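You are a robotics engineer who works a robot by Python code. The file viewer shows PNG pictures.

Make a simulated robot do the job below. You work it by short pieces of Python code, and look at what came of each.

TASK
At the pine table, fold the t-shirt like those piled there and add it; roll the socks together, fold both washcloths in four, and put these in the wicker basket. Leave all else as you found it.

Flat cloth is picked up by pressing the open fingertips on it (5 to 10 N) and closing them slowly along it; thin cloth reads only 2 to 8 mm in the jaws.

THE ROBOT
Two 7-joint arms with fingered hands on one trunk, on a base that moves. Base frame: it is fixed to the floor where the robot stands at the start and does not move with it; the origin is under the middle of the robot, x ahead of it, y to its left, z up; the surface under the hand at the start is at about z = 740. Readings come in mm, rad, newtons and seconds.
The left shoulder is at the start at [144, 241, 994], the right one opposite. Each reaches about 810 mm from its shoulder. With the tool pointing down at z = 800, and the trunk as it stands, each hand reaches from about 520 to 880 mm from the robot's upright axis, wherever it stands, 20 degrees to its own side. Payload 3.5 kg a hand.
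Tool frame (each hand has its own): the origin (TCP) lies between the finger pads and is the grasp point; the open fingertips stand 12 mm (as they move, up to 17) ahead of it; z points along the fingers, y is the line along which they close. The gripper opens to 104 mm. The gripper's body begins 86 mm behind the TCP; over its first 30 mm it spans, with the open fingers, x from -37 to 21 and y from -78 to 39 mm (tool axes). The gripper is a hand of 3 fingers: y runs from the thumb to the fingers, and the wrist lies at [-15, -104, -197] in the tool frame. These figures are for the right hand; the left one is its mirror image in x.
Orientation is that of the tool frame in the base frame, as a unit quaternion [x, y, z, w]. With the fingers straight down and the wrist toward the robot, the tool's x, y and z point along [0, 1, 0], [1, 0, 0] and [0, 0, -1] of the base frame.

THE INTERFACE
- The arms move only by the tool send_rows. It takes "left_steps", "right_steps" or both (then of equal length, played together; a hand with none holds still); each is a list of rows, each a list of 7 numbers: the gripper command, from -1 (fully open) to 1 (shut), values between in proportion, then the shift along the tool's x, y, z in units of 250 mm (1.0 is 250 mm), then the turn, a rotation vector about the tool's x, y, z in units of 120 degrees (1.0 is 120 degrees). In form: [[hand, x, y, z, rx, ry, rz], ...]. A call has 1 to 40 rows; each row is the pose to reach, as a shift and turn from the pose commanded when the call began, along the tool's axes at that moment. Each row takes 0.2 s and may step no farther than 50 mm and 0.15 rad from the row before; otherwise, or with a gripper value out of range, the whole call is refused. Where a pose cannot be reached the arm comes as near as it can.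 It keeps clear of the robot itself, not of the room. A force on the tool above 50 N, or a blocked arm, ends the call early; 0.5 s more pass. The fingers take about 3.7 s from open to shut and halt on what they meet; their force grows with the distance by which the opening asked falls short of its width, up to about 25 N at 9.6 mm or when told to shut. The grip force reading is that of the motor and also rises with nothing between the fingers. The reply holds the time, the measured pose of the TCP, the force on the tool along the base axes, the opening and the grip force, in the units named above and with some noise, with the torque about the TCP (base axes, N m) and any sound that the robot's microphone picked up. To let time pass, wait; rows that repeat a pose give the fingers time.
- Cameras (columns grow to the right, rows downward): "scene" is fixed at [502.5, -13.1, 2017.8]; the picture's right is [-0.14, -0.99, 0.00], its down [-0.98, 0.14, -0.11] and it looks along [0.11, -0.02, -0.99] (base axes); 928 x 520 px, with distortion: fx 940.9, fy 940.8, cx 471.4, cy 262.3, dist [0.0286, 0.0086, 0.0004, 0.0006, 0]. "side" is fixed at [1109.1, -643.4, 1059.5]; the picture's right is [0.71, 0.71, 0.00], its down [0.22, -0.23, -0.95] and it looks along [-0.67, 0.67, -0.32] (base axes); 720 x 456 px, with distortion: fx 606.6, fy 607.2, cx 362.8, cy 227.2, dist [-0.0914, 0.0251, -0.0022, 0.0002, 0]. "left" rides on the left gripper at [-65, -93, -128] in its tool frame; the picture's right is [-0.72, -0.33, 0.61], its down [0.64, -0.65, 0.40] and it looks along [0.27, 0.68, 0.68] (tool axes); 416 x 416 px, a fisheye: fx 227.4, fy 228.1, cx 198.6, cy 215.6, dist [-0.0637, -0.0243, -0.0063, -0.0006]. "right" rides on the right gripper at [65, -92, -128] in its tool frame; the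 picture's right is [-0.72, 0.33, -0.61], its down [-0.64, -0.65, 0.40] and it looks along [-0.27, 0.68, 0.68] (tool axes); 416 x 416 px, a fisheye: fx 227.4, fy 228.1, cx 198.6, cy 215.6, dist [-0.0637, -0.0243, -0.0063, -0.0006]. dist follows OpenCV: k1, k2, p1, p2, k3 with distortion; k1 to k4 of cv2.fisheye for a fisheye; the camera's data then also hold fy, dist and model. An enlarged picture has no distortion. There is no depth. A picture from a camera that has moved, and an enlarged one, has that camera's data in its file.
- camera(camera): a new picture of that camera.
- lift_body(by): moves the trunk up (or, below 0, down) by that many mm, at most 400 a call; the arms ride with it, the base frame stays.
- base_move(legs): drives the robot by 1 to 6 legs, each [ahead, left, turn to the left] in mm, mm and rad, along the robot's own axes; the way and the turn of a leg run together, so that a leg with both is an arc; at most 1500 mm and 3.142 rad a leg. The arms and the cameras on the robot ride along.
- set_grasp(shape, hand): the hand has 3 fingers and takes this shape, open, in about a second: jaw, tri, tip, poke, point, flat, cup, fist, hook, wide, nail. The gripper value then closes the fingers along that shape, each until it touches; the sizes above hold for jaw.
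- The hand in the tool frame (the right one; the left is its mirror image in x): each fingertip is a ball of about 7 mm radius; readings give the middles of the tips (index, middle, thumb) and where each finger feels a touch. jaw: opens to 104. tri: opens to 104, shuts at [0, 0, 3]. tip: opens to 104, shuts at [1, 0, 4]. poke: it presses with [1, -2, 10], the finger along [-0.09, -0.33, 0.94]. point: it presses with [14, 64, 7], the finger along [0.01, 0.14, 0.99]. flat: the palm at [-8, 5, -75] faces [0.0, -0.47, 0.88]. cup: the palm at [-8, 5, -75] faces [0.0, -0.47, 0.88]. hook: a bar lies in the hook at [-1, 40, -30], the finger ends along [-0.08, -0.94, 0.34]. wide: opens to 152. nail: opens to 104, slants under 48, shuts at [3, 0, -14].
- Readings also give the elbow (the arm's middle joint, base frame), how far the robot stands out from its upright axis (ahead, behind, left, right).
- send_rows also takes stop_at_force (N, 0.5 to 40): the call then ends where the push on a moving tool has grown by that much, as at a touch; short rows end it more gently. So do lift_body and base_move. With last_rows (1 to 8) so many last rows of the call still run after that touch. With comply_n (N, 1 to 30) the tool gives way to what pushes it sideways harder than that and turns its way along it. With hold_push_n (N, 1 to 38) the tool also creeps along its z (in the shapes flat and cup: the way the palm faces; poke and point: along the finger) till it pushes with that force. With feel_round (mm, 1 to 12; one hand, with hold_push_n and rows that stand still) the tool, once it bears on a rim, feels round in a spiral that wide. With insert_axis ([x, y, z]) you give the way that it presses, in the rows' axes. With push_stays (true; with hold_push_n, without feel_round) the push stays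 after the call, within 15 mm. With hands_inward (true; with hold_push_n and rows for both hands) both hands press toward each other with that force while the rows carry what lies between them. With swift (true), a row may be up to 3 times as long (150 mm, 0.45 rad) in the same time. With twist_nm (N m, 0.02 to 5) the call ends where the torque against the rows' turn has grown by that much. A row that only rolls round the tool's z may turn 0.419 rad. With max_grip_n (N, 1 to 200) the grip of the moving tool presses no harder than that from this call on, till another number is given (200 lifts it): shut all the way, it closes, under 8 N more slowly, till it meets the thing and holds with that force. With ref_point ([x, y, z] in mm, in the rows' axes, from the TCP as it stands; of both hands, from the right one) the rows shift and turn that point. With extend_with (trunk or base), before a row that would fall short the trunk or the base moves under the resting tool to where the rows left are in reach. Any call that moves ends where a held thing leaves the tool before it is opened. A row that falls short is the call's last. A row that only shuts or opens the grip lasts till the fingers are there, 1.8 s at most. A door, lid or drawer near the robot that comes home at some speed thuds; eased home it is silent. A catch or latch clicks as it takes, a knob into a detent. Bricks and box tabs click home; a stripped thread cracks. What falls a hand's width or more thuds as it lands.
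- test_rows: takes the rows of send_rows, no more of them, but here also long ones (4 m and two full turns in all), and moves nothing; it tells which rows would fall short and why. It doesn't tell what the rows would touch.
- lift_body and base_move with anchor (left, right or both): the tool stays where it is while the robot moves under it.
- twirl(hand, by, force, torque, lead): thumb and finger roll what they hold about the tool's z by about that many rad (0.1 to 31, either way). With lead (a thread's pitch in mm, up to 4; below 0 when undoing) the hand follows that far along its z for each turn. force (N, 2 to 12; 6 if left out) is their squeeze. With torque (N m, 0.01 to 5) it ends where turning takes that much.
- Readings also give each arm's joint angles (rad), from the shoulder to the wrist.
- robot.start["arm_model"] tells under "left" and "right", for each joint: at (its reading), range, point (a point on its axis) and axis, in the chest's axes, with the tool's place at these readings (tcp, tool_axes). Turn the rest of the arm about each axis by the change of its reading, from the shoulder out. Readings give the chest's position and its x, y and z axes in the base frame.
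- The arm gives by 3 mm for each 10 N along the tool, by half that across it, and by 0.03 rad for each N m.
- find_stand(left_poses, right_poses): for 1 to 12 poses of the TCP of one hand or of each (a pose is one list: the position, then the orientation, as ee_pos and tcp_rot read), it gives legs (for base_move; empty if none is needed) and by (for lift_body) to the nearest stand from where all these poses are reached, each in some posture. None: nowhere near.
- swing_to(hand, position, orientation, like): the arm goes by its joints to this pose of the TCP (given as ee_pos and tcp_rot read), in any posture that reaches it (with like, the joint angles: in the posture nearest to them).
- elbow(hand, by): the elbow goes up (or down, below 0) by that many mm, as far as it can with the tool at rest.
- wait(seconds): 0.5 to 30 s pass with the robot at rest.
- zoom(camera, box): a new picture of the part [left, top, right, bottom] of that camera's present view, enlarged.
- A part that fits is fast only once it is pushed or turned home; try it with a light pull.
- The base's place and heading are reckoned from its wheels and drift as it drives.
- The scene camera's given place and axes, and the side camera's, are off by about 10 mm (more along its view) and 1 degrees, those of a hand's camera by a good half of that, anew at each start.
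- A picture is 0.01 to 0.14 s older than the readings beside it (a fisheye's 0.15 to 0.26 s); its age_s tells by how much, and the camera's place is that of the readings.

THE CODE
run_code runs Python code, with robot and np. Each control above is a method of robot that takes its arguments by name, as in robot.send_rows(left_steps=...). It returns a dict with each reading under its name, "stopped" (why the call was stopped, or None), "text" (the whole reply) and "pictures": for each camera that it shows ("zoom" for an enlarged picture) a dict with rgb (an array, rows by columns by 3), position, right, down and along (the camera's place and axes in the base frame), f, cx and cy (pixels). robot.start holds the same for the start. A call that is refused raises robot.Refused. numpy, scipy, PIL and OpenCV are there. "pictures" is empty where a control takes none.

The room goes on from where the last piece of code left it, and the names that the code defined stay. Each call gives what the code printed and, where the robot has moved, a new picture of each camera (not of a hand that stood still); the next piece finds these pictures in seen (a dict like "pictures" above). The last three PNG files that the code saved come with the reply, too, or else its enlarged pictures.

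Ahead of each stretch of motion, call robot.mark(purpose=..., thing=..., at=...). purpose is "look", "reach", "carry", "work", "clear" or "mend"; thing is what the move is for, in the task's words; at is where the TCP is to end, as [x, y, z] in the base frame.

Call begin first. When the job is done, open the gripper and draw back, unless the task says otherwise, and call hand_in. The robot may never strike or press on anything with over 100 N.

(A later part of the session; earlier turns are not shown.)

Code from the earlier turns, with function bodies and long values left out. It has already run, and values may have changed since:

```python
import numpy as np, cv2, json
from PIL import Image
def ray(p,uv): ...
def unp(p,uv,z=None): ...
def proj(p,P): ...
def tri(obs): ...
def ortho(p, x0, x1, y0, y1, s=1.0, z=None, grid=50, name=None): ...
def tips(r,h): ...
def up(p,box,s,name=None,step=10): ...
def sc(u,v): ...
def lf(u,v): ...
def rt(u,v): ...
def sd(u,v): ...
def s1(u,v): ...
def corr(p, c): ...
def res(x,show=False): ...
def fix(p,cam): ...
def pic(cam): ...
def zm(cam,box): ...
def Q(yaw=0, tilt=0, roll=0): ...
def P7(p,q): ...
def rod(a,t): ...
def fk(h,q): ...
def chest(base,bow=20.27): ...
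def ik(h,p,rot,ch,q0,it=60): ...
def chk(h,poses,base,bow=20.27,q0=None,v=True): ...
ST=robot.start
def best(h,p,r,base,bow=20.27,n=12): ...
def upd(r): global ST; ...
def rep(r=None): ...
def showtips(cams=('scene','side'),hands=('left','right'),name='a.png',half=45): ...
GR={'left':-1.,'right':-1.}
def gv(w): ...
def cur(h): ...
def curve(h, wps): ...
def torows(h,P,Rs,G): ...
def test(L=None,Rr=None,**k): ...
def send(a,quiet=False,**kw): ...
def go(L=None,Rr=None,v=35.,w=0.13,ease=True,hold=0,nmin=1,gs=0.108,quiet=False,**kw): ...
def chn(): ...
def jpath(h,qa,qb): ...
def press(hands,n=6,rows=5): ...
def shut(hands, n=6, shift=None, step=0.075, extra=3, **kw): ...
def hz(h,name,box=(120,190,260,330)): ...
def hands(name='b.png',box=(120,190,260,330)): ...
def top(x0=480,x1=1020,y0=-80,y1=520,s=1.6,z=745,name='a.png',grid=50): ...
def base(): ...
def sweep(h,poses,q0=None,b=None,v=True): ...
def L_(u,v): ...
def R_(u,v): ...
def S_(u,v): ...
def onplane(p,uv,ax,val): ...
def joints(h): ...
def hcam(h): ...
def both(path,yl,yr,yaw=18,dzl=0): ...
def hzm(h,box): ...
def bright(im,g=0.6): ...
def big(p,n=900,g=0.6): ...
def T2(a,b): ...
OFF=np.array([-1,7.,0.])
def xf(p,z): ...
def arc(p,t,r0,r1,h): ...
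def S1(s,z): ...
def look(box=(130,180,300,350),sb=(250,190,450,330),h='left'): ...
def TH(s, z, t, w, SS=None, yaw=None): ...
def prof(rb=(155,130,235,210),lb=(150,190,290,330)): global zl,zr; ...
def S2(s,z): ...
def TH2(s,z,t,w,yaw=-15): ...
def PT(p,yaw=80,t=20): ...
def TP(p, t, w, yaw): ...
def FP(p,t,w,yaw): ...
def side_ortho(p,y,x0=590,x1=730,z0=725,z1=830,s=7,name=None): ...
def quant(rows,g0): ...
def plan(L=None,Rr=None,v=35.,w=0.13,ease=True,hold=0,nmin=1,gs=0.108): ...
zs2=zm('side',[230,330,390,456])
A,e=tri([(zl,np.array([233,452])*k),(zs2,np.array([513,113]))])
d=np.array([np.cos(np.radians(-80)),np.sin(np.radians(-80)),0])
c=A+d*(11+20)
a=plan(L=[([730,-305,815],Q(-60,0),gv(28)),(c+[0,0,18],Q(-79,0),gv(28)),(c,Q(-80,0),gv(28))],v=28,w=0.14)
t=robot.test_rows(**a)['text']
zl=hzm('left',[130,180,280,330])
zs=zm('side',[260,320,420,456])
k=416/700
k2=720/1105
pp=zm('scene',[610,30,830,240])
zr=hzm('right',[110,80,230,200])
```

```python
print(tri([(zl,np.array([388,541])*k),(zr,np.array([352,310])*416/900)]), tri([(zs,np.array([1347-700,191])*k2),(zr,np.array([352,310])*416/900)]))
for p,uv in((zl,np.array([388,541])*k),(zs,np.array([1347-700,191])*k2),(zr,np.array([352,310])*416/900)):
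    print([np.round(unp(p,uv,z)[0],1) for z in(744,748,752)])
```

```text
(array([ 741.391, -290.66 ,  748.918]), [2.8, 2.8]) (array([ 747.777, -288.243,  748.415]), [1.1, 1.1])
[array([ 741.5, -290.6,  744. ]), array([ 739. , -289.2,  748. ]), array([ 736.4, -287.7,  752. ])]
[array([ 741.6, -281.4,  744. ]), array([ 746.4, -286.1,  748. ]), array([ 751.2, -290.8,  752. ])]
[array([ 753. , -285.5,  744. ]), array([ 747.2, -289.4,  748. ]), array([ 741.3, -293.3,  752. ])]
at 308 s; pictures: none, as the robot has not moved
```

```python
robot.mark(purpose='mend',thing='purple washcloth',at=[752,-334,754])
a=plan(L=[([752,-331,766],Q(-80,2),gv(8)),([752,-333,768],Q(-80,2),gv(35)),([752,-334,762],Q(-80,2),gv(53))],
       Rr=[([651,-461,775],Q(25,2),gv(8)),([653,-458,792],Q(40,3),gv(35)),([656,-454,785],Q(50,4),gv(53))],v=12,w=0.1)
t=robot.test_rows(**a)['text']; print(t[:100])
if 'every row' in t:
    send(a)
    print(tips(ST,'left')+OFF,tips(ST,'right')+OFF)
    zl=hzm('left',[130,180,290,340]); zr=hzm('right',[110,190,280,360]); zs=zm('side',[70,260,380,456])
    Image.fromarray(np.hstack([big(zl,800,0.55),big(zr,800,0.55)])).save('a.png'); Image.fromarray(cv2.resize(bright(zs['rgb'],0.55),None,fx=2,fy=2,interpolation=cv2.INTER_CUBIC)).save('b.png')
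```

```text
every row is in reach
left fingertips at the last pose, as now bent (base frame): [[747.0, -340.0, 7
t 311.5 stopped None base [79.7, -295.9, -0.001] chest [207.8, -297.6, 1001.0]
  left [753.7, -340.6, 758.9] w 50.6 gf 0.0 F [-0.1, -0.8, 0.7] q [ 1.76  0.09 -1.38  0.87  1.78 -1.07 -0.75] elb [527.0, -57.0, 951.0]
  right [656.9, -461.4, 782.5] w 51.7 gf 0.2 F [-0.2, 0.6, -0.5] q [ 1.8   0.99 -1.49  1.97  1.41 -0.87  0.14] elb [413.0, -775.0, 973.0]
  >> left joints allow a turn about the tool's z of: [0.175, -2.269] | right joints allow a turn about the tool's z of: [2.793, -2.967]
[[ 752.378 -366.687  755.564]
 [ 769.258 -365.129  756.763]
 [ 746.843 -300.456  754.372]] [[ 672.561 -425.016  780.482]
 [ 685.655 -435.237  780.112]
 [ 633.513 -480.486  777.931]]
at 312 s; pictures: scene, right, left, side, a.png, b.png
```

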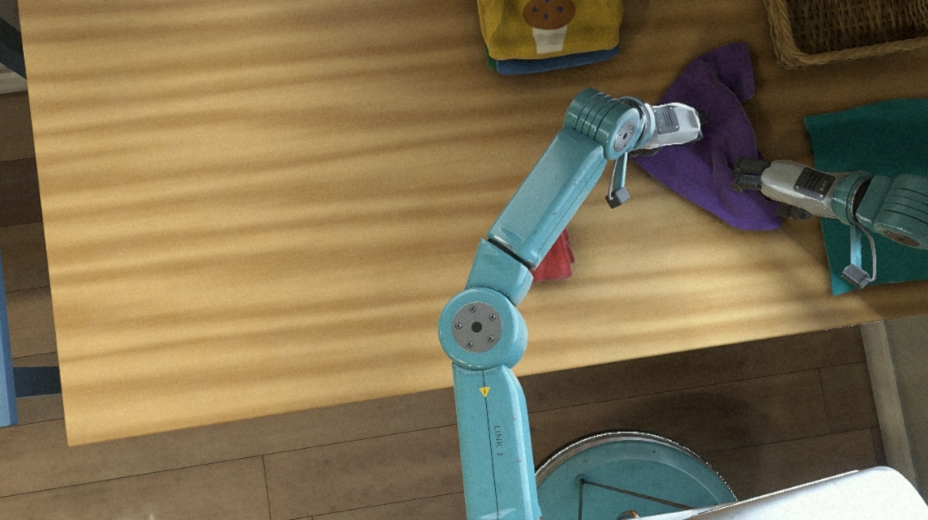

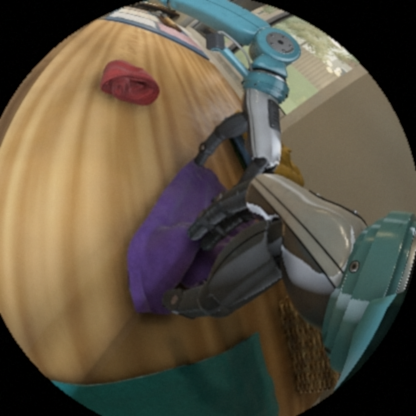

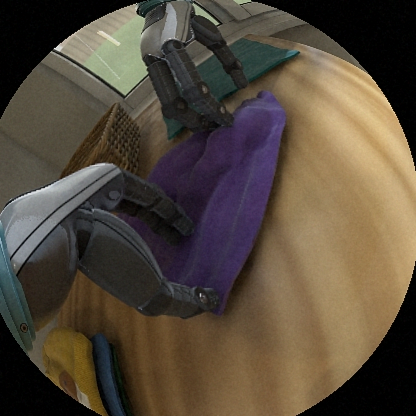

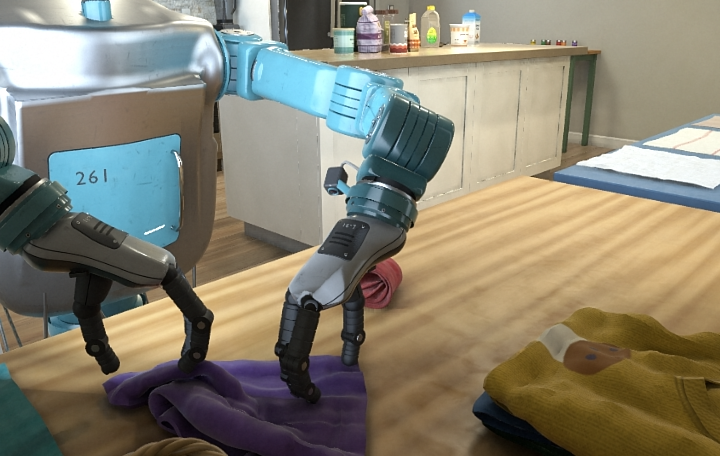

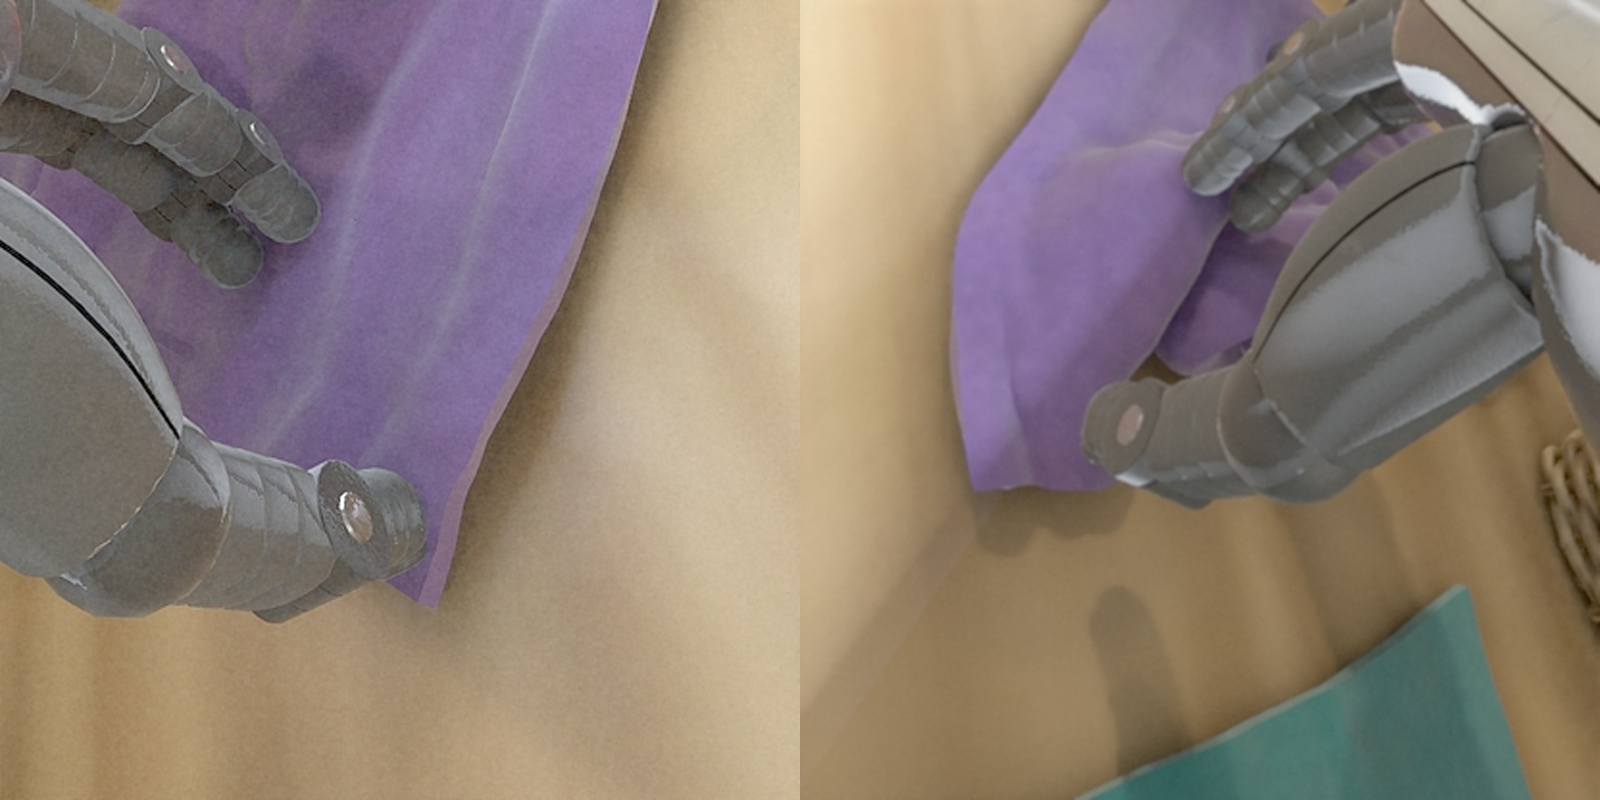

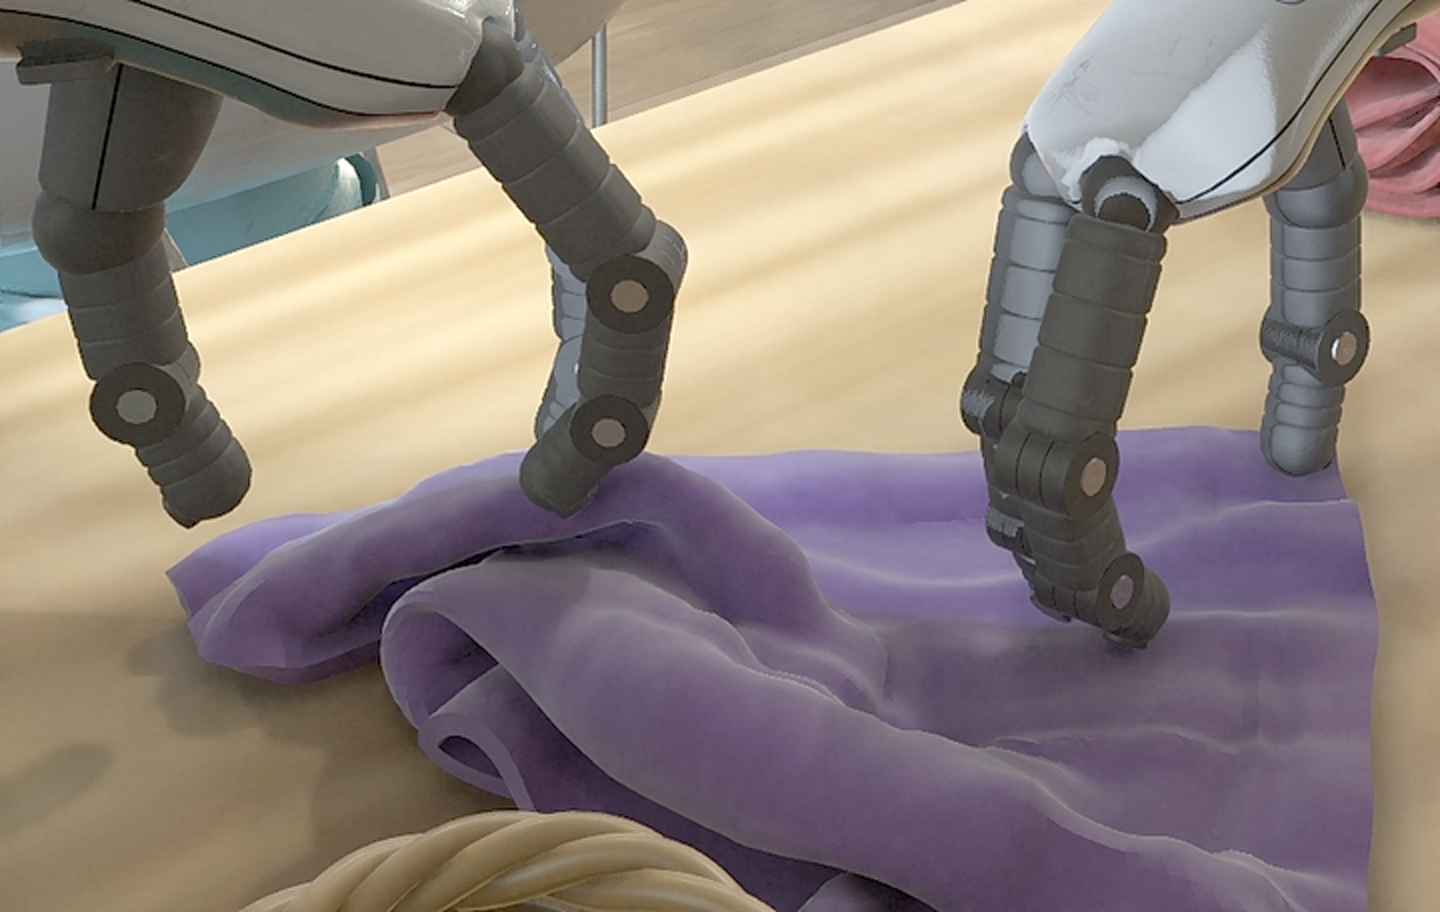

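```python
robot.mark(purpose='reach',thing='purple washcloth',at=[748,-313,754])
press(['left'],n=7)
print([l for l in ST['text'].split('\n') if l.startswith('left_mom') or 'touch' in l])
shut(['left'],n=7,shift={'left':-20},extra=4,step=0.07,max_grip_n=9)
print(tips(ST,'left')+OFF)
zl=hzm('left',[130,180,290,340]); zr=hzm('right',[110,190,280,360]); zs=zm('side',[70,260,380,456])
Image.fromarray(np.hstack([big(zl,800,0.55),big(zr,800,0.55)])).save('a.png'); Image.fromarray(cv2.resize(bright(zs['rgb'],0.55),None,fx=2,fy=2,interpolation=cv2.INTER_CUBIC)).save('b.png')
```

```text
t 312.7 stopped None base [79.7, -295.9, -0.001] chest [207.2, -297.6, 1001.2]
  left [753.7, -341.4, 753.9] w 51.7 gf 0.1 F [-0.1, 0.4, 6.9] q [ 1.75  0.09 -1.38  0.86  1.77 -1.06 -0.76] elb [526.0, -59.0, 948.0]
  right [656.4, -461.3, 782.6] w 51.7 gf 0.1 F [-0.4, 0.6, -0.5] q [ 1.8   0.99 -1.49  1.97  1.41 -0.87  0.14] elb [413.0, -775.0, 973.0]
  >> left joints allow a turn about the tool's z of: [0.175, -2.269]
['left_moment: [0.23, 0.06, 0.0]']
t 317.0 stopped None base [79.7, -295.9, -0.001] chest [207.3, -297.7, 1001.1]
  left [750.3, -323.0, 752.2] w 14.1 gf 9.2 F [1.1, -3.1, 7.7] q [ 1.74  0.16 -1.37  0.95  1.76 -1.06 -0.74] elb [525.0, -37.0, 943.0]
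  right [656.4, -461.4, 782.7] w 51.7 gf 0.1 F [-0.2, 0.6, -0.7] q [ 1.8   0.99 -1.49  1.97  1.41 -0.87  0.14] elb [413.0, -775.0, 973.0]
  >> left joints allow a turn about the tool's z of: [0.349, -2.443]
[[ 746.062 -328.563  750.201]
 [ 762.352 -328.206  750.179]
 [ 746.533 -308.42   750.839]]
at 317 s; pictures: scene, left, side, a.png, b.png
```

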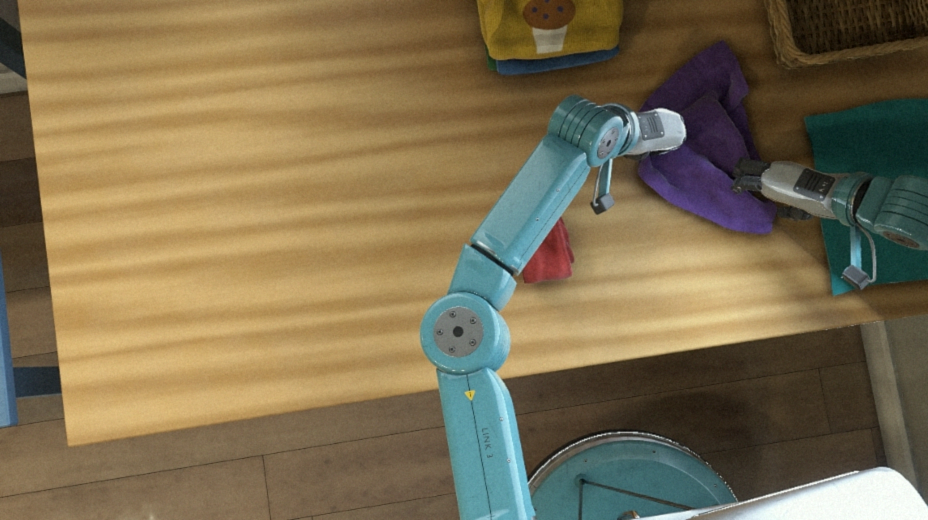

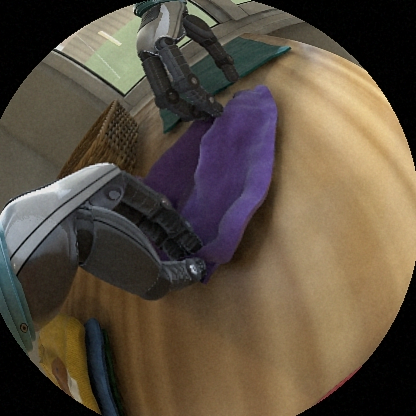

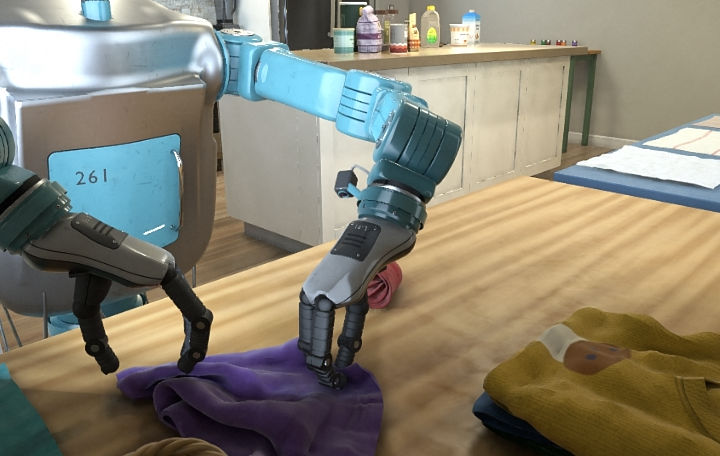

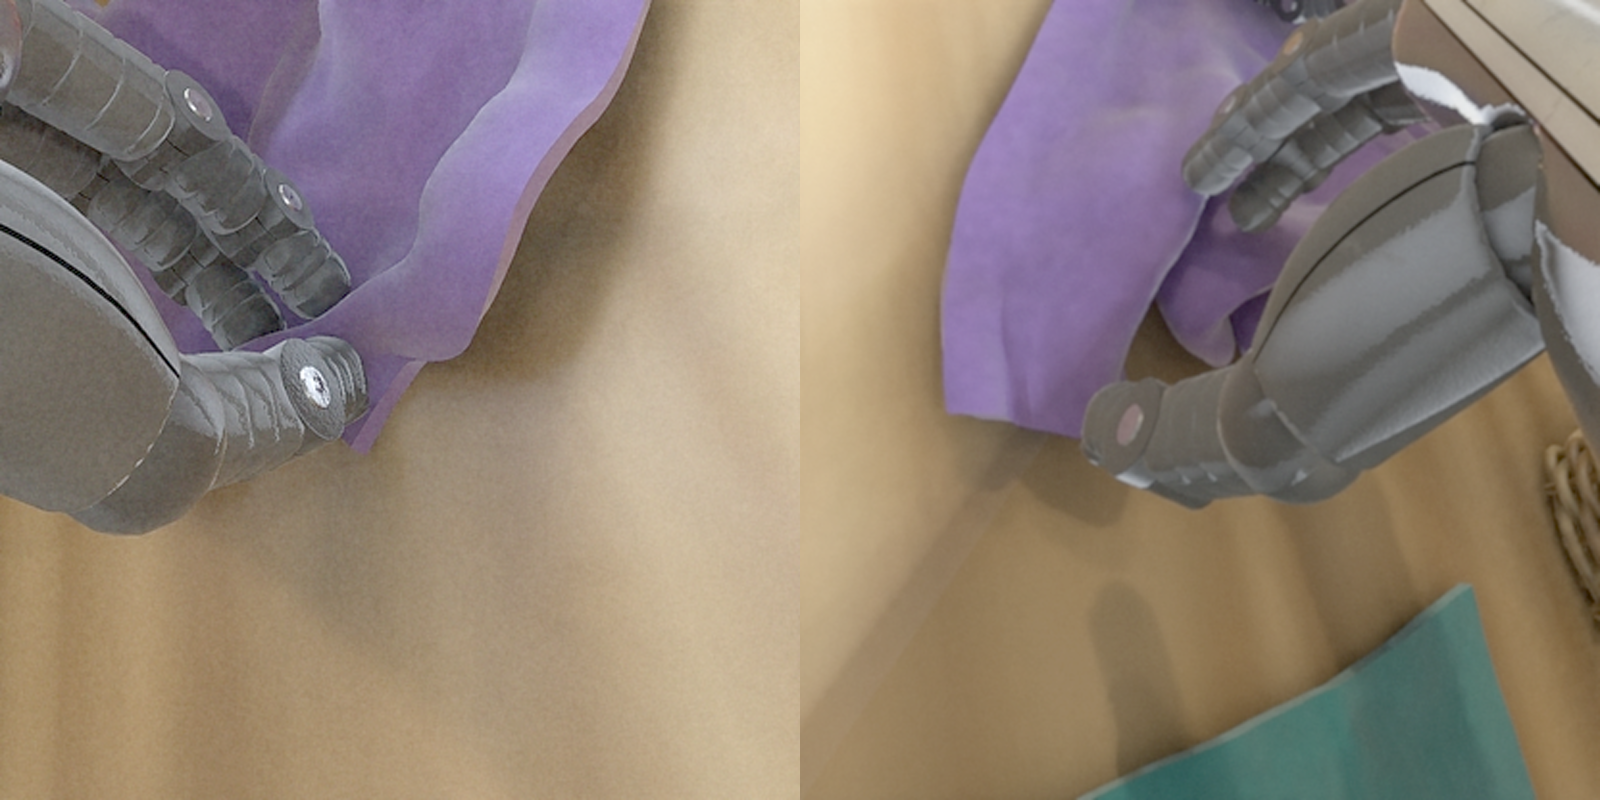

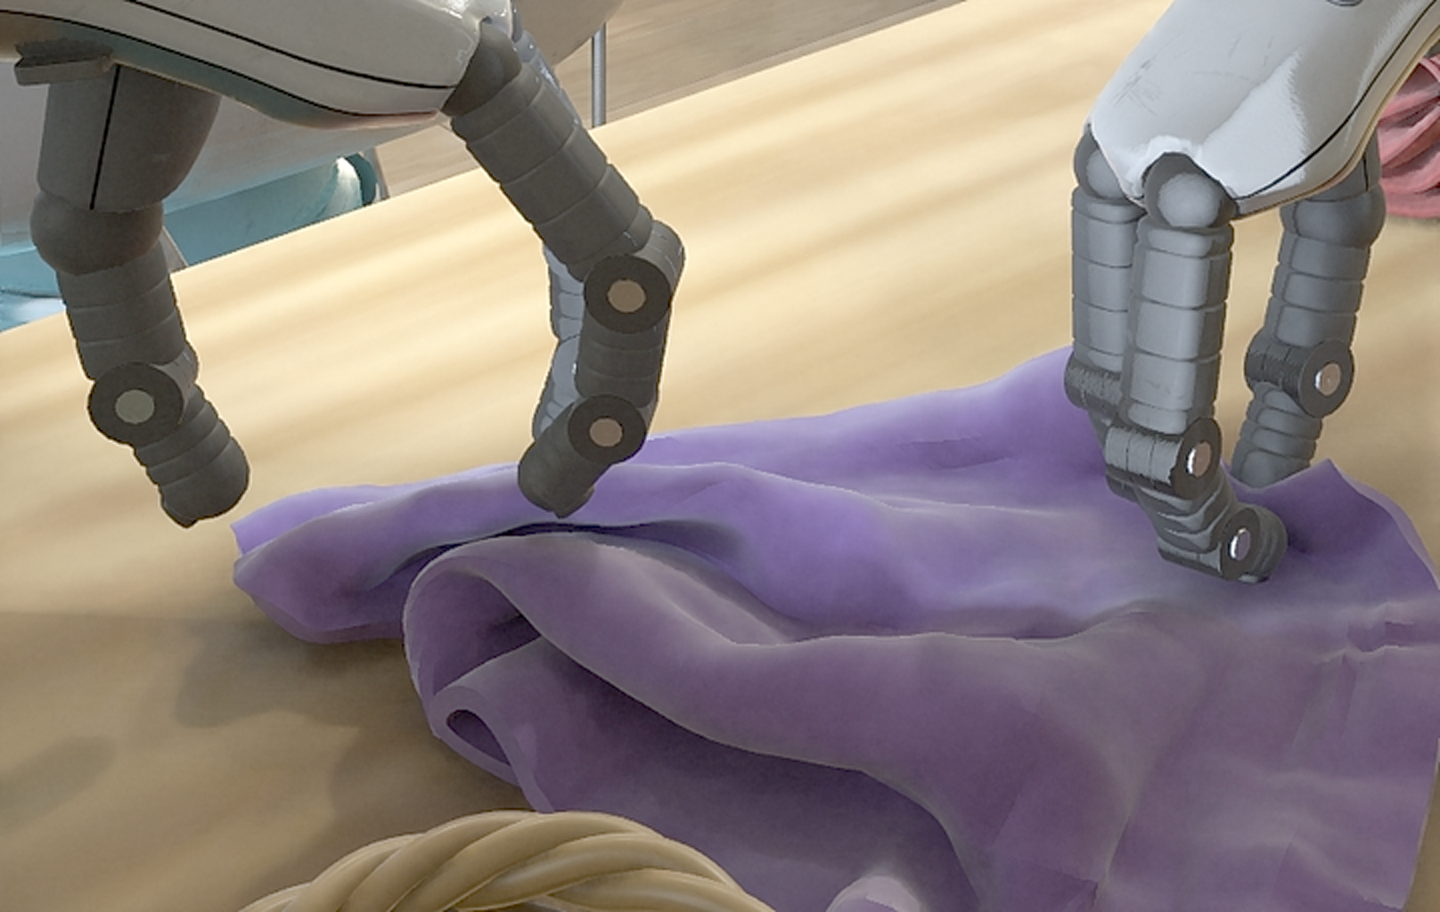

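```python
k=416/800
B,e=tri([(zr,np.array([146,411])*k),(zs,np.array([231,527])/2)]); print(B,e)
pp=zm('scene',[660,150,820,240]); ortho(pp,590,730,-520,-370,6,752,20,'c.png'); i1=bright(np.array(Image.open('c.png')),0.6)
ortho(zr,590,730,-520,-370,6,752,20,'c.png'); i2=bright(np.array(Image.open('c.png')),0.7)
Image.fromarray(np.hstack([i1,i2])).save('c.png')
zl2=hzm('left',[200,60,300,160]); Image.fromarray(big(zl2,900,0.55)).save('b.png')
```

```text
[ 611.446 -469.001  749.671] [0.6, 0.6]
at 317 s; pictures: c.png, b.png
```

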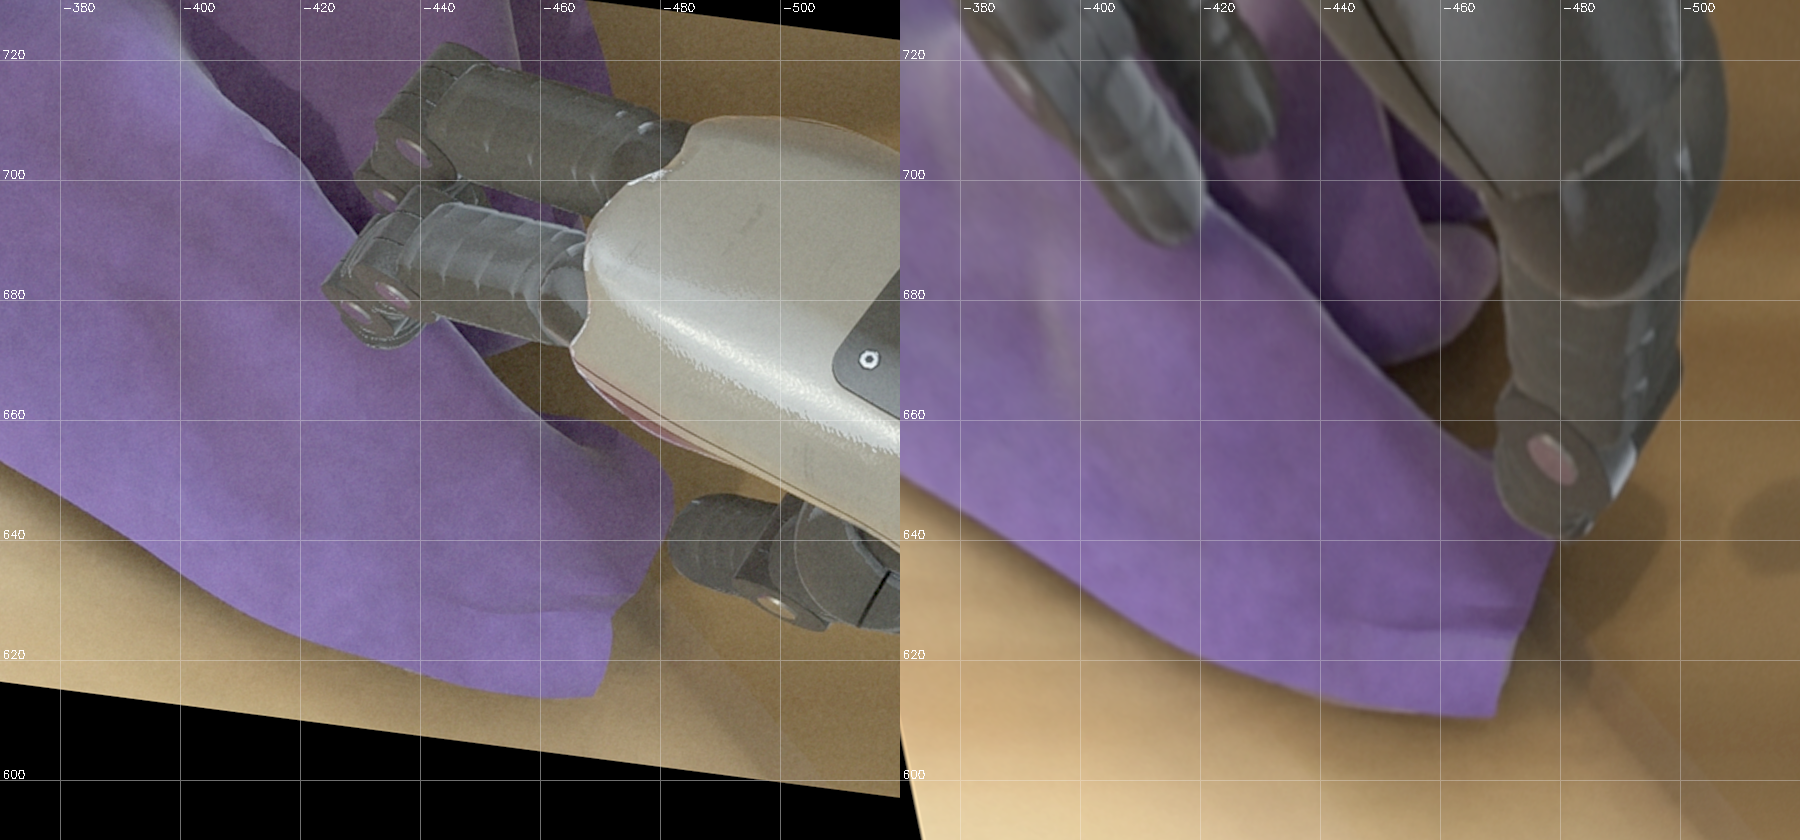

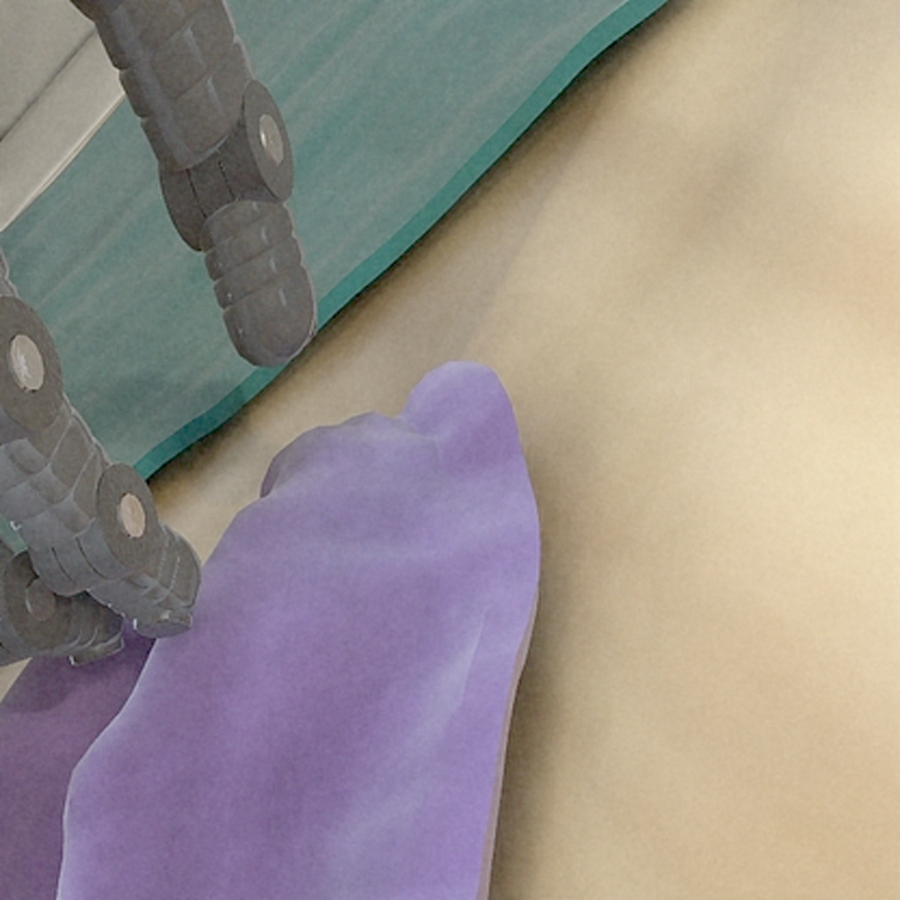

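```python
d=np.array([np.cos(np.radians(48)),np.sin(np.radians(48)),0]); c=np.array([612,-469,0])+d*(12+33)
robot.mark(purpose='reach',thing='purple washcloth',at=[float(c[0]),float(c[1]),755])
m0=np.array(ST['right_moment']); f0=np.array(ST['right_wrist_force'])
go(Rr=[(c+[0,0,778],Q(48,4),GR['right']),(c+[0,0,760],Q(48,4),GR['right'])],v=12,quiet=True)
press(['right'],n=7)
def cop(h,m0,f0):
    m=np.array(ST[h+'_moment'])-m0; f=np.array(ST[h+'_wrist_force'])-f0
    r=np.array([-m[1],m[0],0])/f[2]*1000; y=cur(h)[1].apply([0,1,0]); return round(float(r@y),1),f
print(cop('right',m0,f0)); print(tips(ST,'right')+OFF)
zr=hzm('right',[110,190,280,360]); zs=zm('side',[70,290,260,410])
Image.fromarray(np.hstack([big(zr,700,0.55),cv2.resize(bright(zs['rgb'],0.55),(1105,700))])).save('a.png')
```

```text
t 319.7 stopped None base [79.7, -295.9, -0.001] chest [206.5, -297.7, 1002.1]
  left [750.2, -323.1, 752.3] w 13.2 gf 9.1 F [1.2, -3.5, 7.4] q [ 1.73  0.16 -1.37  0.94  1.76 -1.06 -0.75] elb [525.0, -37.0, 944.0]
  right [643.3, -442.0, 758.4] w 51.9 gf 0.0 F [-0.6, 0.5, 5.0] q [ 1.76  0.97 -1.54  2.04  1.24 -0.82  0.31] elb [417.0, -771.0, 965.0]
  >> right joints allow a turn about the tool's z of: [2.618, -3.142]
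(22.4, array([-0.4, -0.1,  5.7]))
[[ 659.736 -406.042  756.823]
 [ 672.452 -418.379  757.762]
 [ 619.286 -460.448  753.372]]
at 320 s; pictures: scene, right, side, a.png
```

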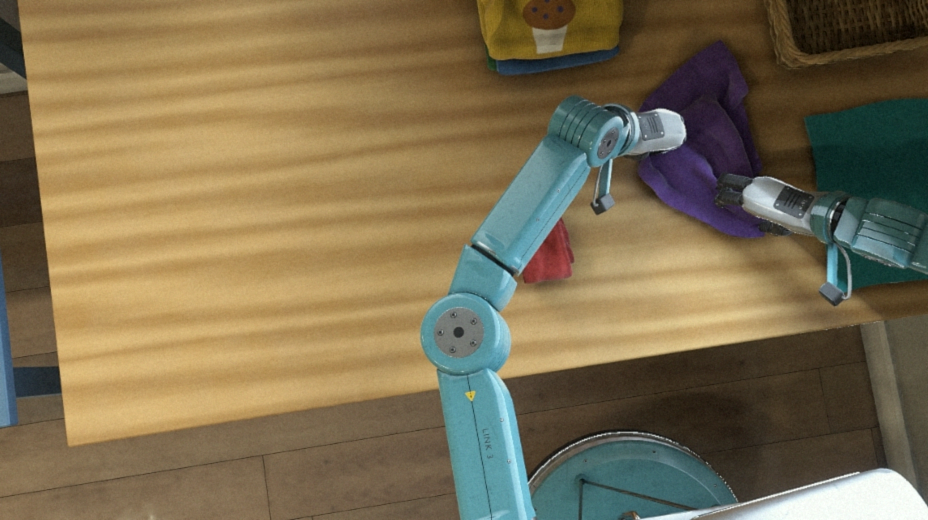

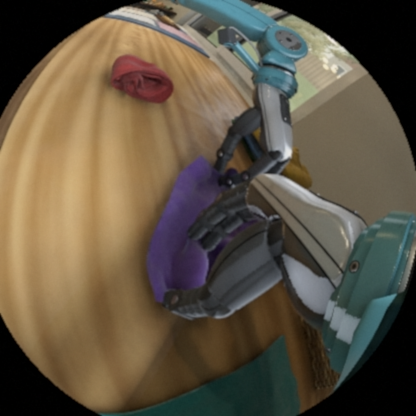

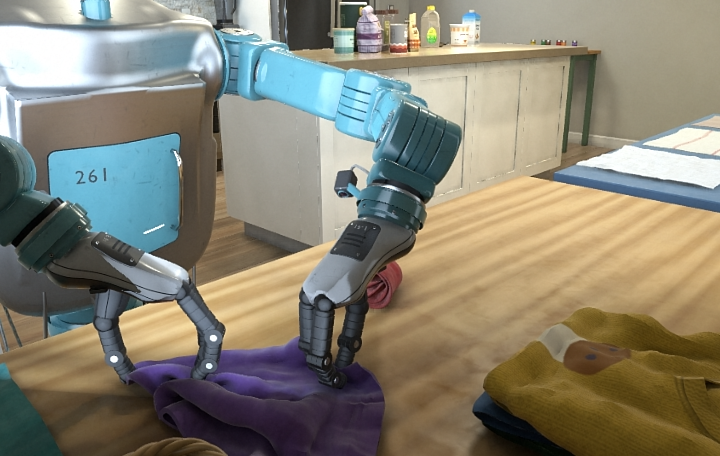

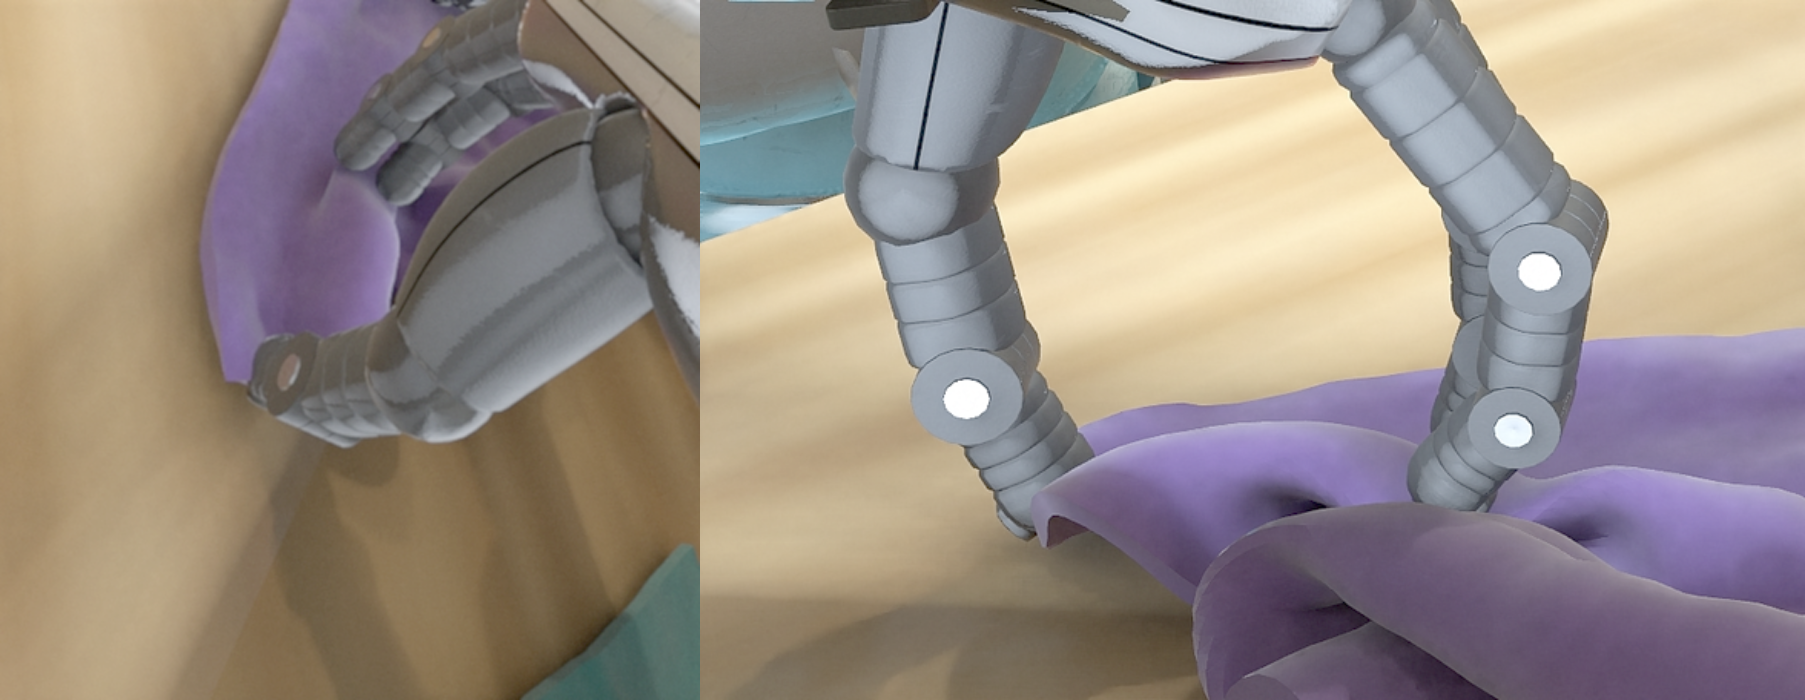

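```python
p,q=cur('right')
go(Rr=[(p+[0,0,-2.5],Q(48,8),GR['right'])],v=8,w=0.04,quiet=True)
shut(['right'],n=7,shift={'right':-12},extra=4,step=0.07,max_grip_n=10)
print(tips(ST,'right')+OFF)
zr=hzm('right',[110,190,280,360]); zs=zm('side',[70,290,260,410])
Image.fromarray(np.hstack([big(zr,700,0.55),cv2.resize(bright(zs['rgb'],0.55),(1105,700))])).save('a.png')
```

```text
t 326.8 stopped None base [79.7, -295.9, -0.001] chest [206.5, -297.2, 1002.1]
  left [749.2, -323.2, 752.2] w 13.2 gf 8.6 F [-1.2, -3.9, 7.3] q [ 1.73  0.16 -1.37  0.95  1.76 -1.06 -0.74] elb [525.0, -37.0, 944.0]
  right [637.9, -447.7, 756.9] w 20.8 gf 10.1 F [4.7, 6.4, 7.9] q [ 1.71  1.04 -1.53  2.09  1.18 -0.73  0.32] elb [399.0, -784.0, 959.0]
  >> right joints allow a turn about the tool's z of: [2.443, -3.316]
[[ 642.003 -425.909  756.003]
 [ 661.46  -429.844  756.919]
 [ 632.014 -444.34   756.265]]
at 327 s; pictures: scene, right, side, a.png
```

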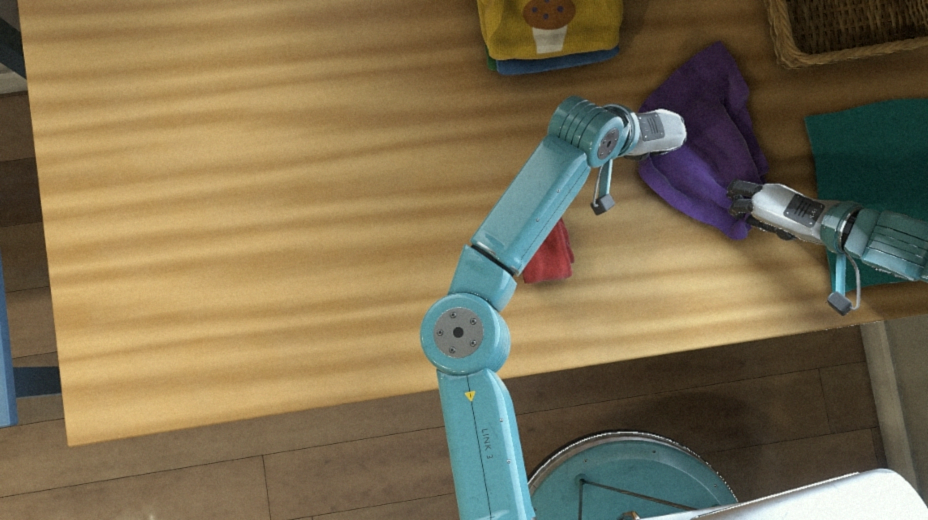

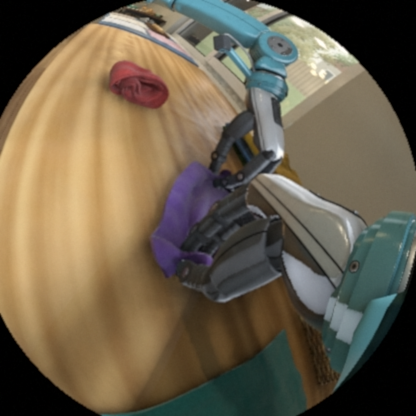

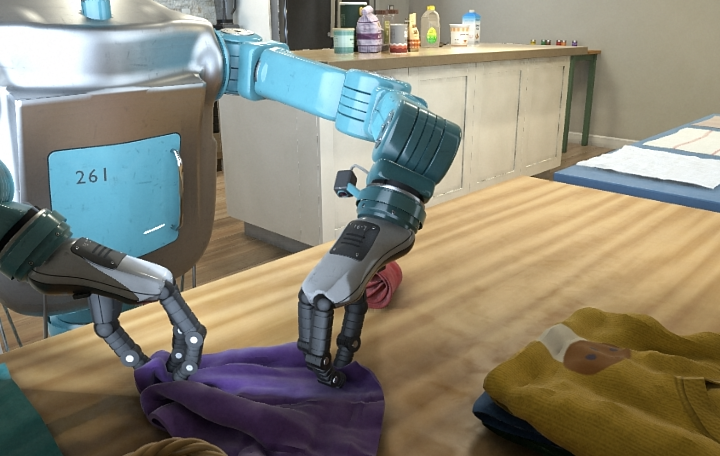

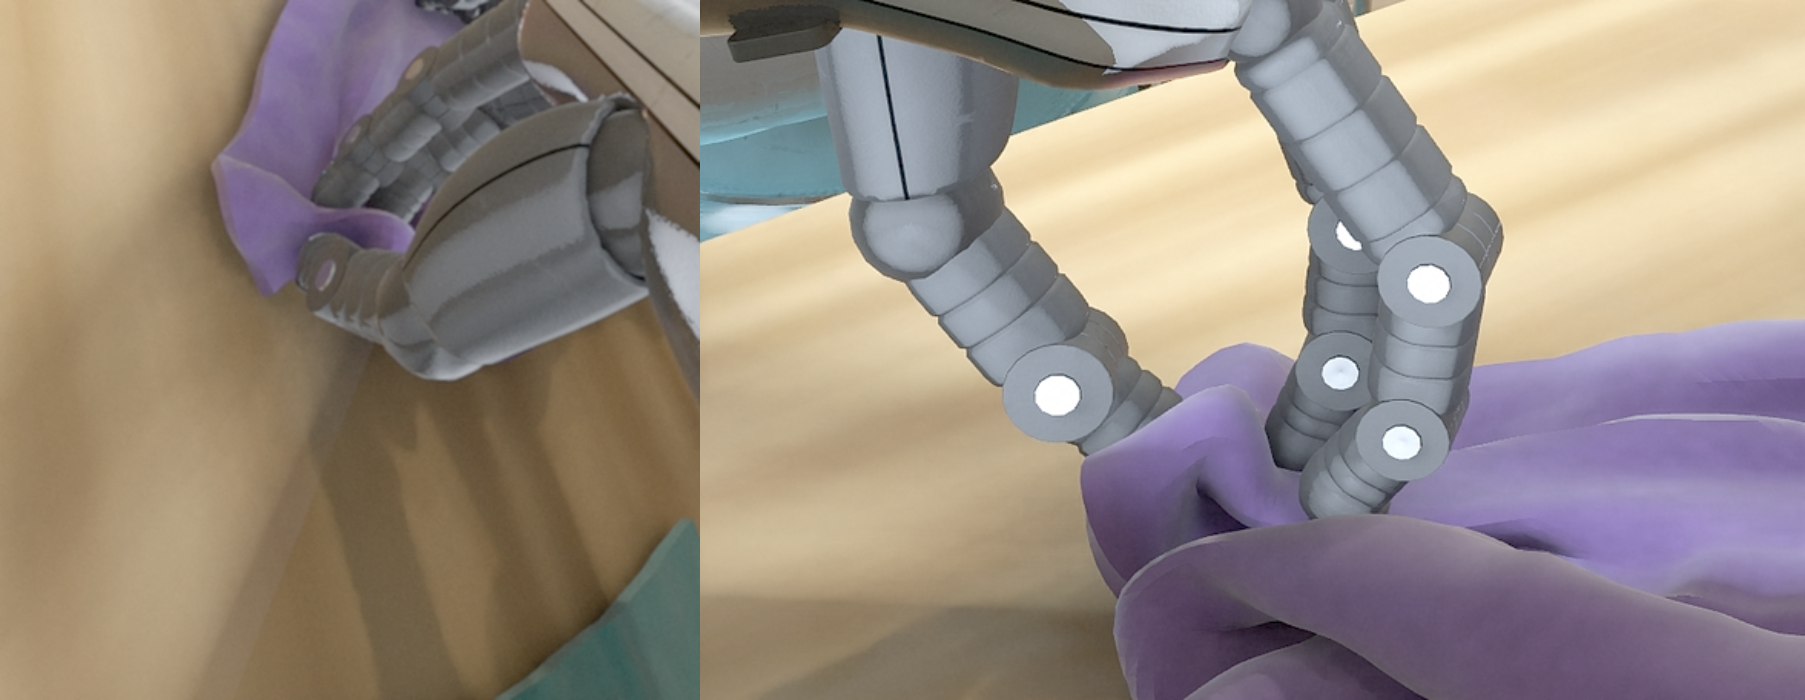

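```python
robot.mark(purpose='work',thing='purple washcloth',at=[745,-448,990])
def pair(c,ang,half,z):
    d=np.array([np.sin(np.radians(ang)),np.cos(np.radians(ang)),0]); c=np.array([c[0],c[1],z]); return c+d*half,c-d*half
Ls=[];Rs=[]
for c,ang,half,z,yl,yr,t in (((693,-378),42,82,780,-80,46,4),((705,-374),28,81,850,-68,45,4),((728,-368),10,82,930,-52,45,4),((745,-365),0,83,992,-43,43,4)):
    l,r=pair(c,ang,half,z); Ls.append((l,Q(yl,t),1)); Rs.append((r,Q(yr,t),1))
a=plan(L=Ls,Rr=Rs,v=18,w=0.1,hold=1)
t=robot.test_rows(**a)['text']; print(t[:200],len(a['left_steps']))
if 'every row' in t:
    send(a,max_grip_n=14)
    print(tips(ST,'left')+OFF,tips(ST,'right')+OFF)
```

```text
every row is in reach
left fingertips at the last pose, as now bent (base frame): [[752.0, -301.0, 985.0], [765.0, -290.0, 985.0], [741.0, -285.0, 985.0]]
right fingertips at the last pose, as now ben 18
t 331.0 stopped None base [79.7, -295.9, -0.001] chest [207.8, -297.6, 1001.1]
  left [747.9, -289.9, 987.0] w 10.5 gf 13.9 F [0.6, -0.5, -0.6] q [ 2.2   0.31 -1.38  1.26  1.57 -1.22  0.26] elb [510.0, 7.0, 1081.0]
  right [747.6, -455.8, 983.5] w 13.0 gf 13.7 F [-0.6, 0.5, -1.2] q [ 2.15  0.66 -1.31  1.39  1.66 -1.3   0.02] elb [473.0, -701.0, 1059.0]
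  >> left joints allow a turn about the tool's z of: [0.873, -1.745] | right joints allow a turn about the tool's z of: [2.443, -0.873]
[[ 751.071 -293.617  984.85 ]
 [ 762.858 -282.867  984.943]
 [ 741.909 -278.66   985.882]] [[ 750.753 -436.62   981.162]
 [ 763.455 -448.566  981.886]
 [ 741.384 -452.012  983.485]]
at 331 s; pictures: scene, right, left, side
```

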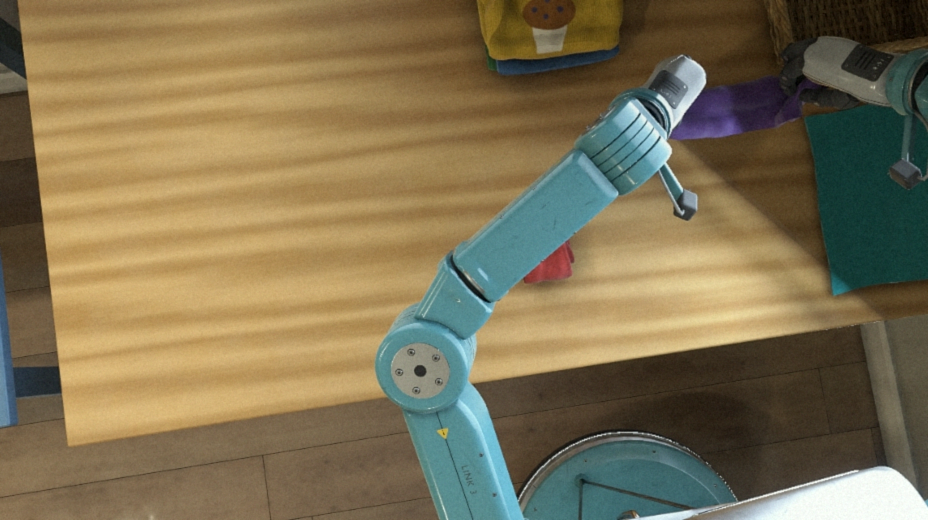

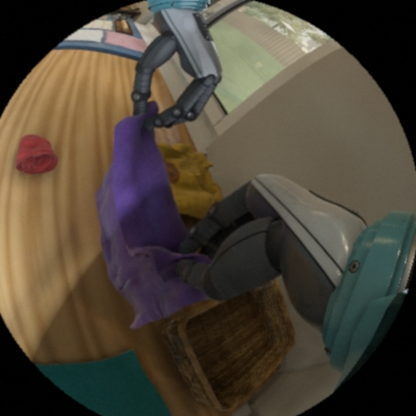

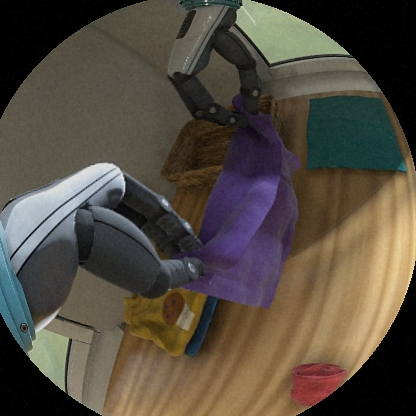

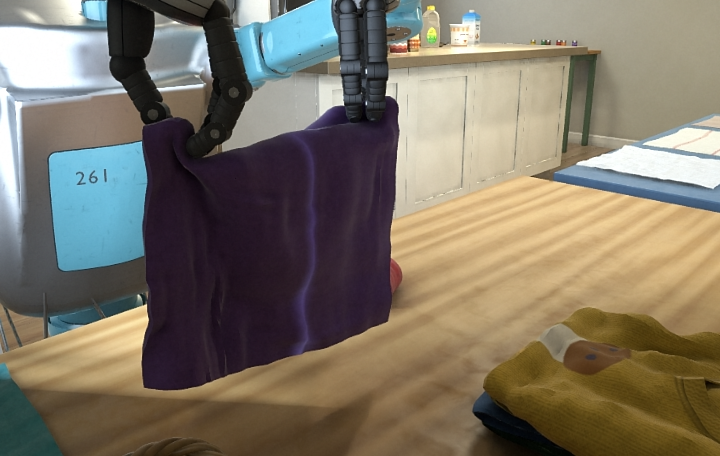

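```python
zs=zm('side',[20,80,540,410]); zl=hzm('left',[150,85,380,315]); zr=hzm('right',[40,100,280,340])
Image.fromarray(np.hstack([big(zl,832,0.55),big(zr,832,0.55)])).save('a.png'); Image.fromarray(cv2.resize(bright(zs['rgb'],0.45),None,fx=2,fy=2,interpolation=cv2.INTER_CUBIC)).save('b.png')
```

```text
at 334 s; pictures: a.png, b.png
```

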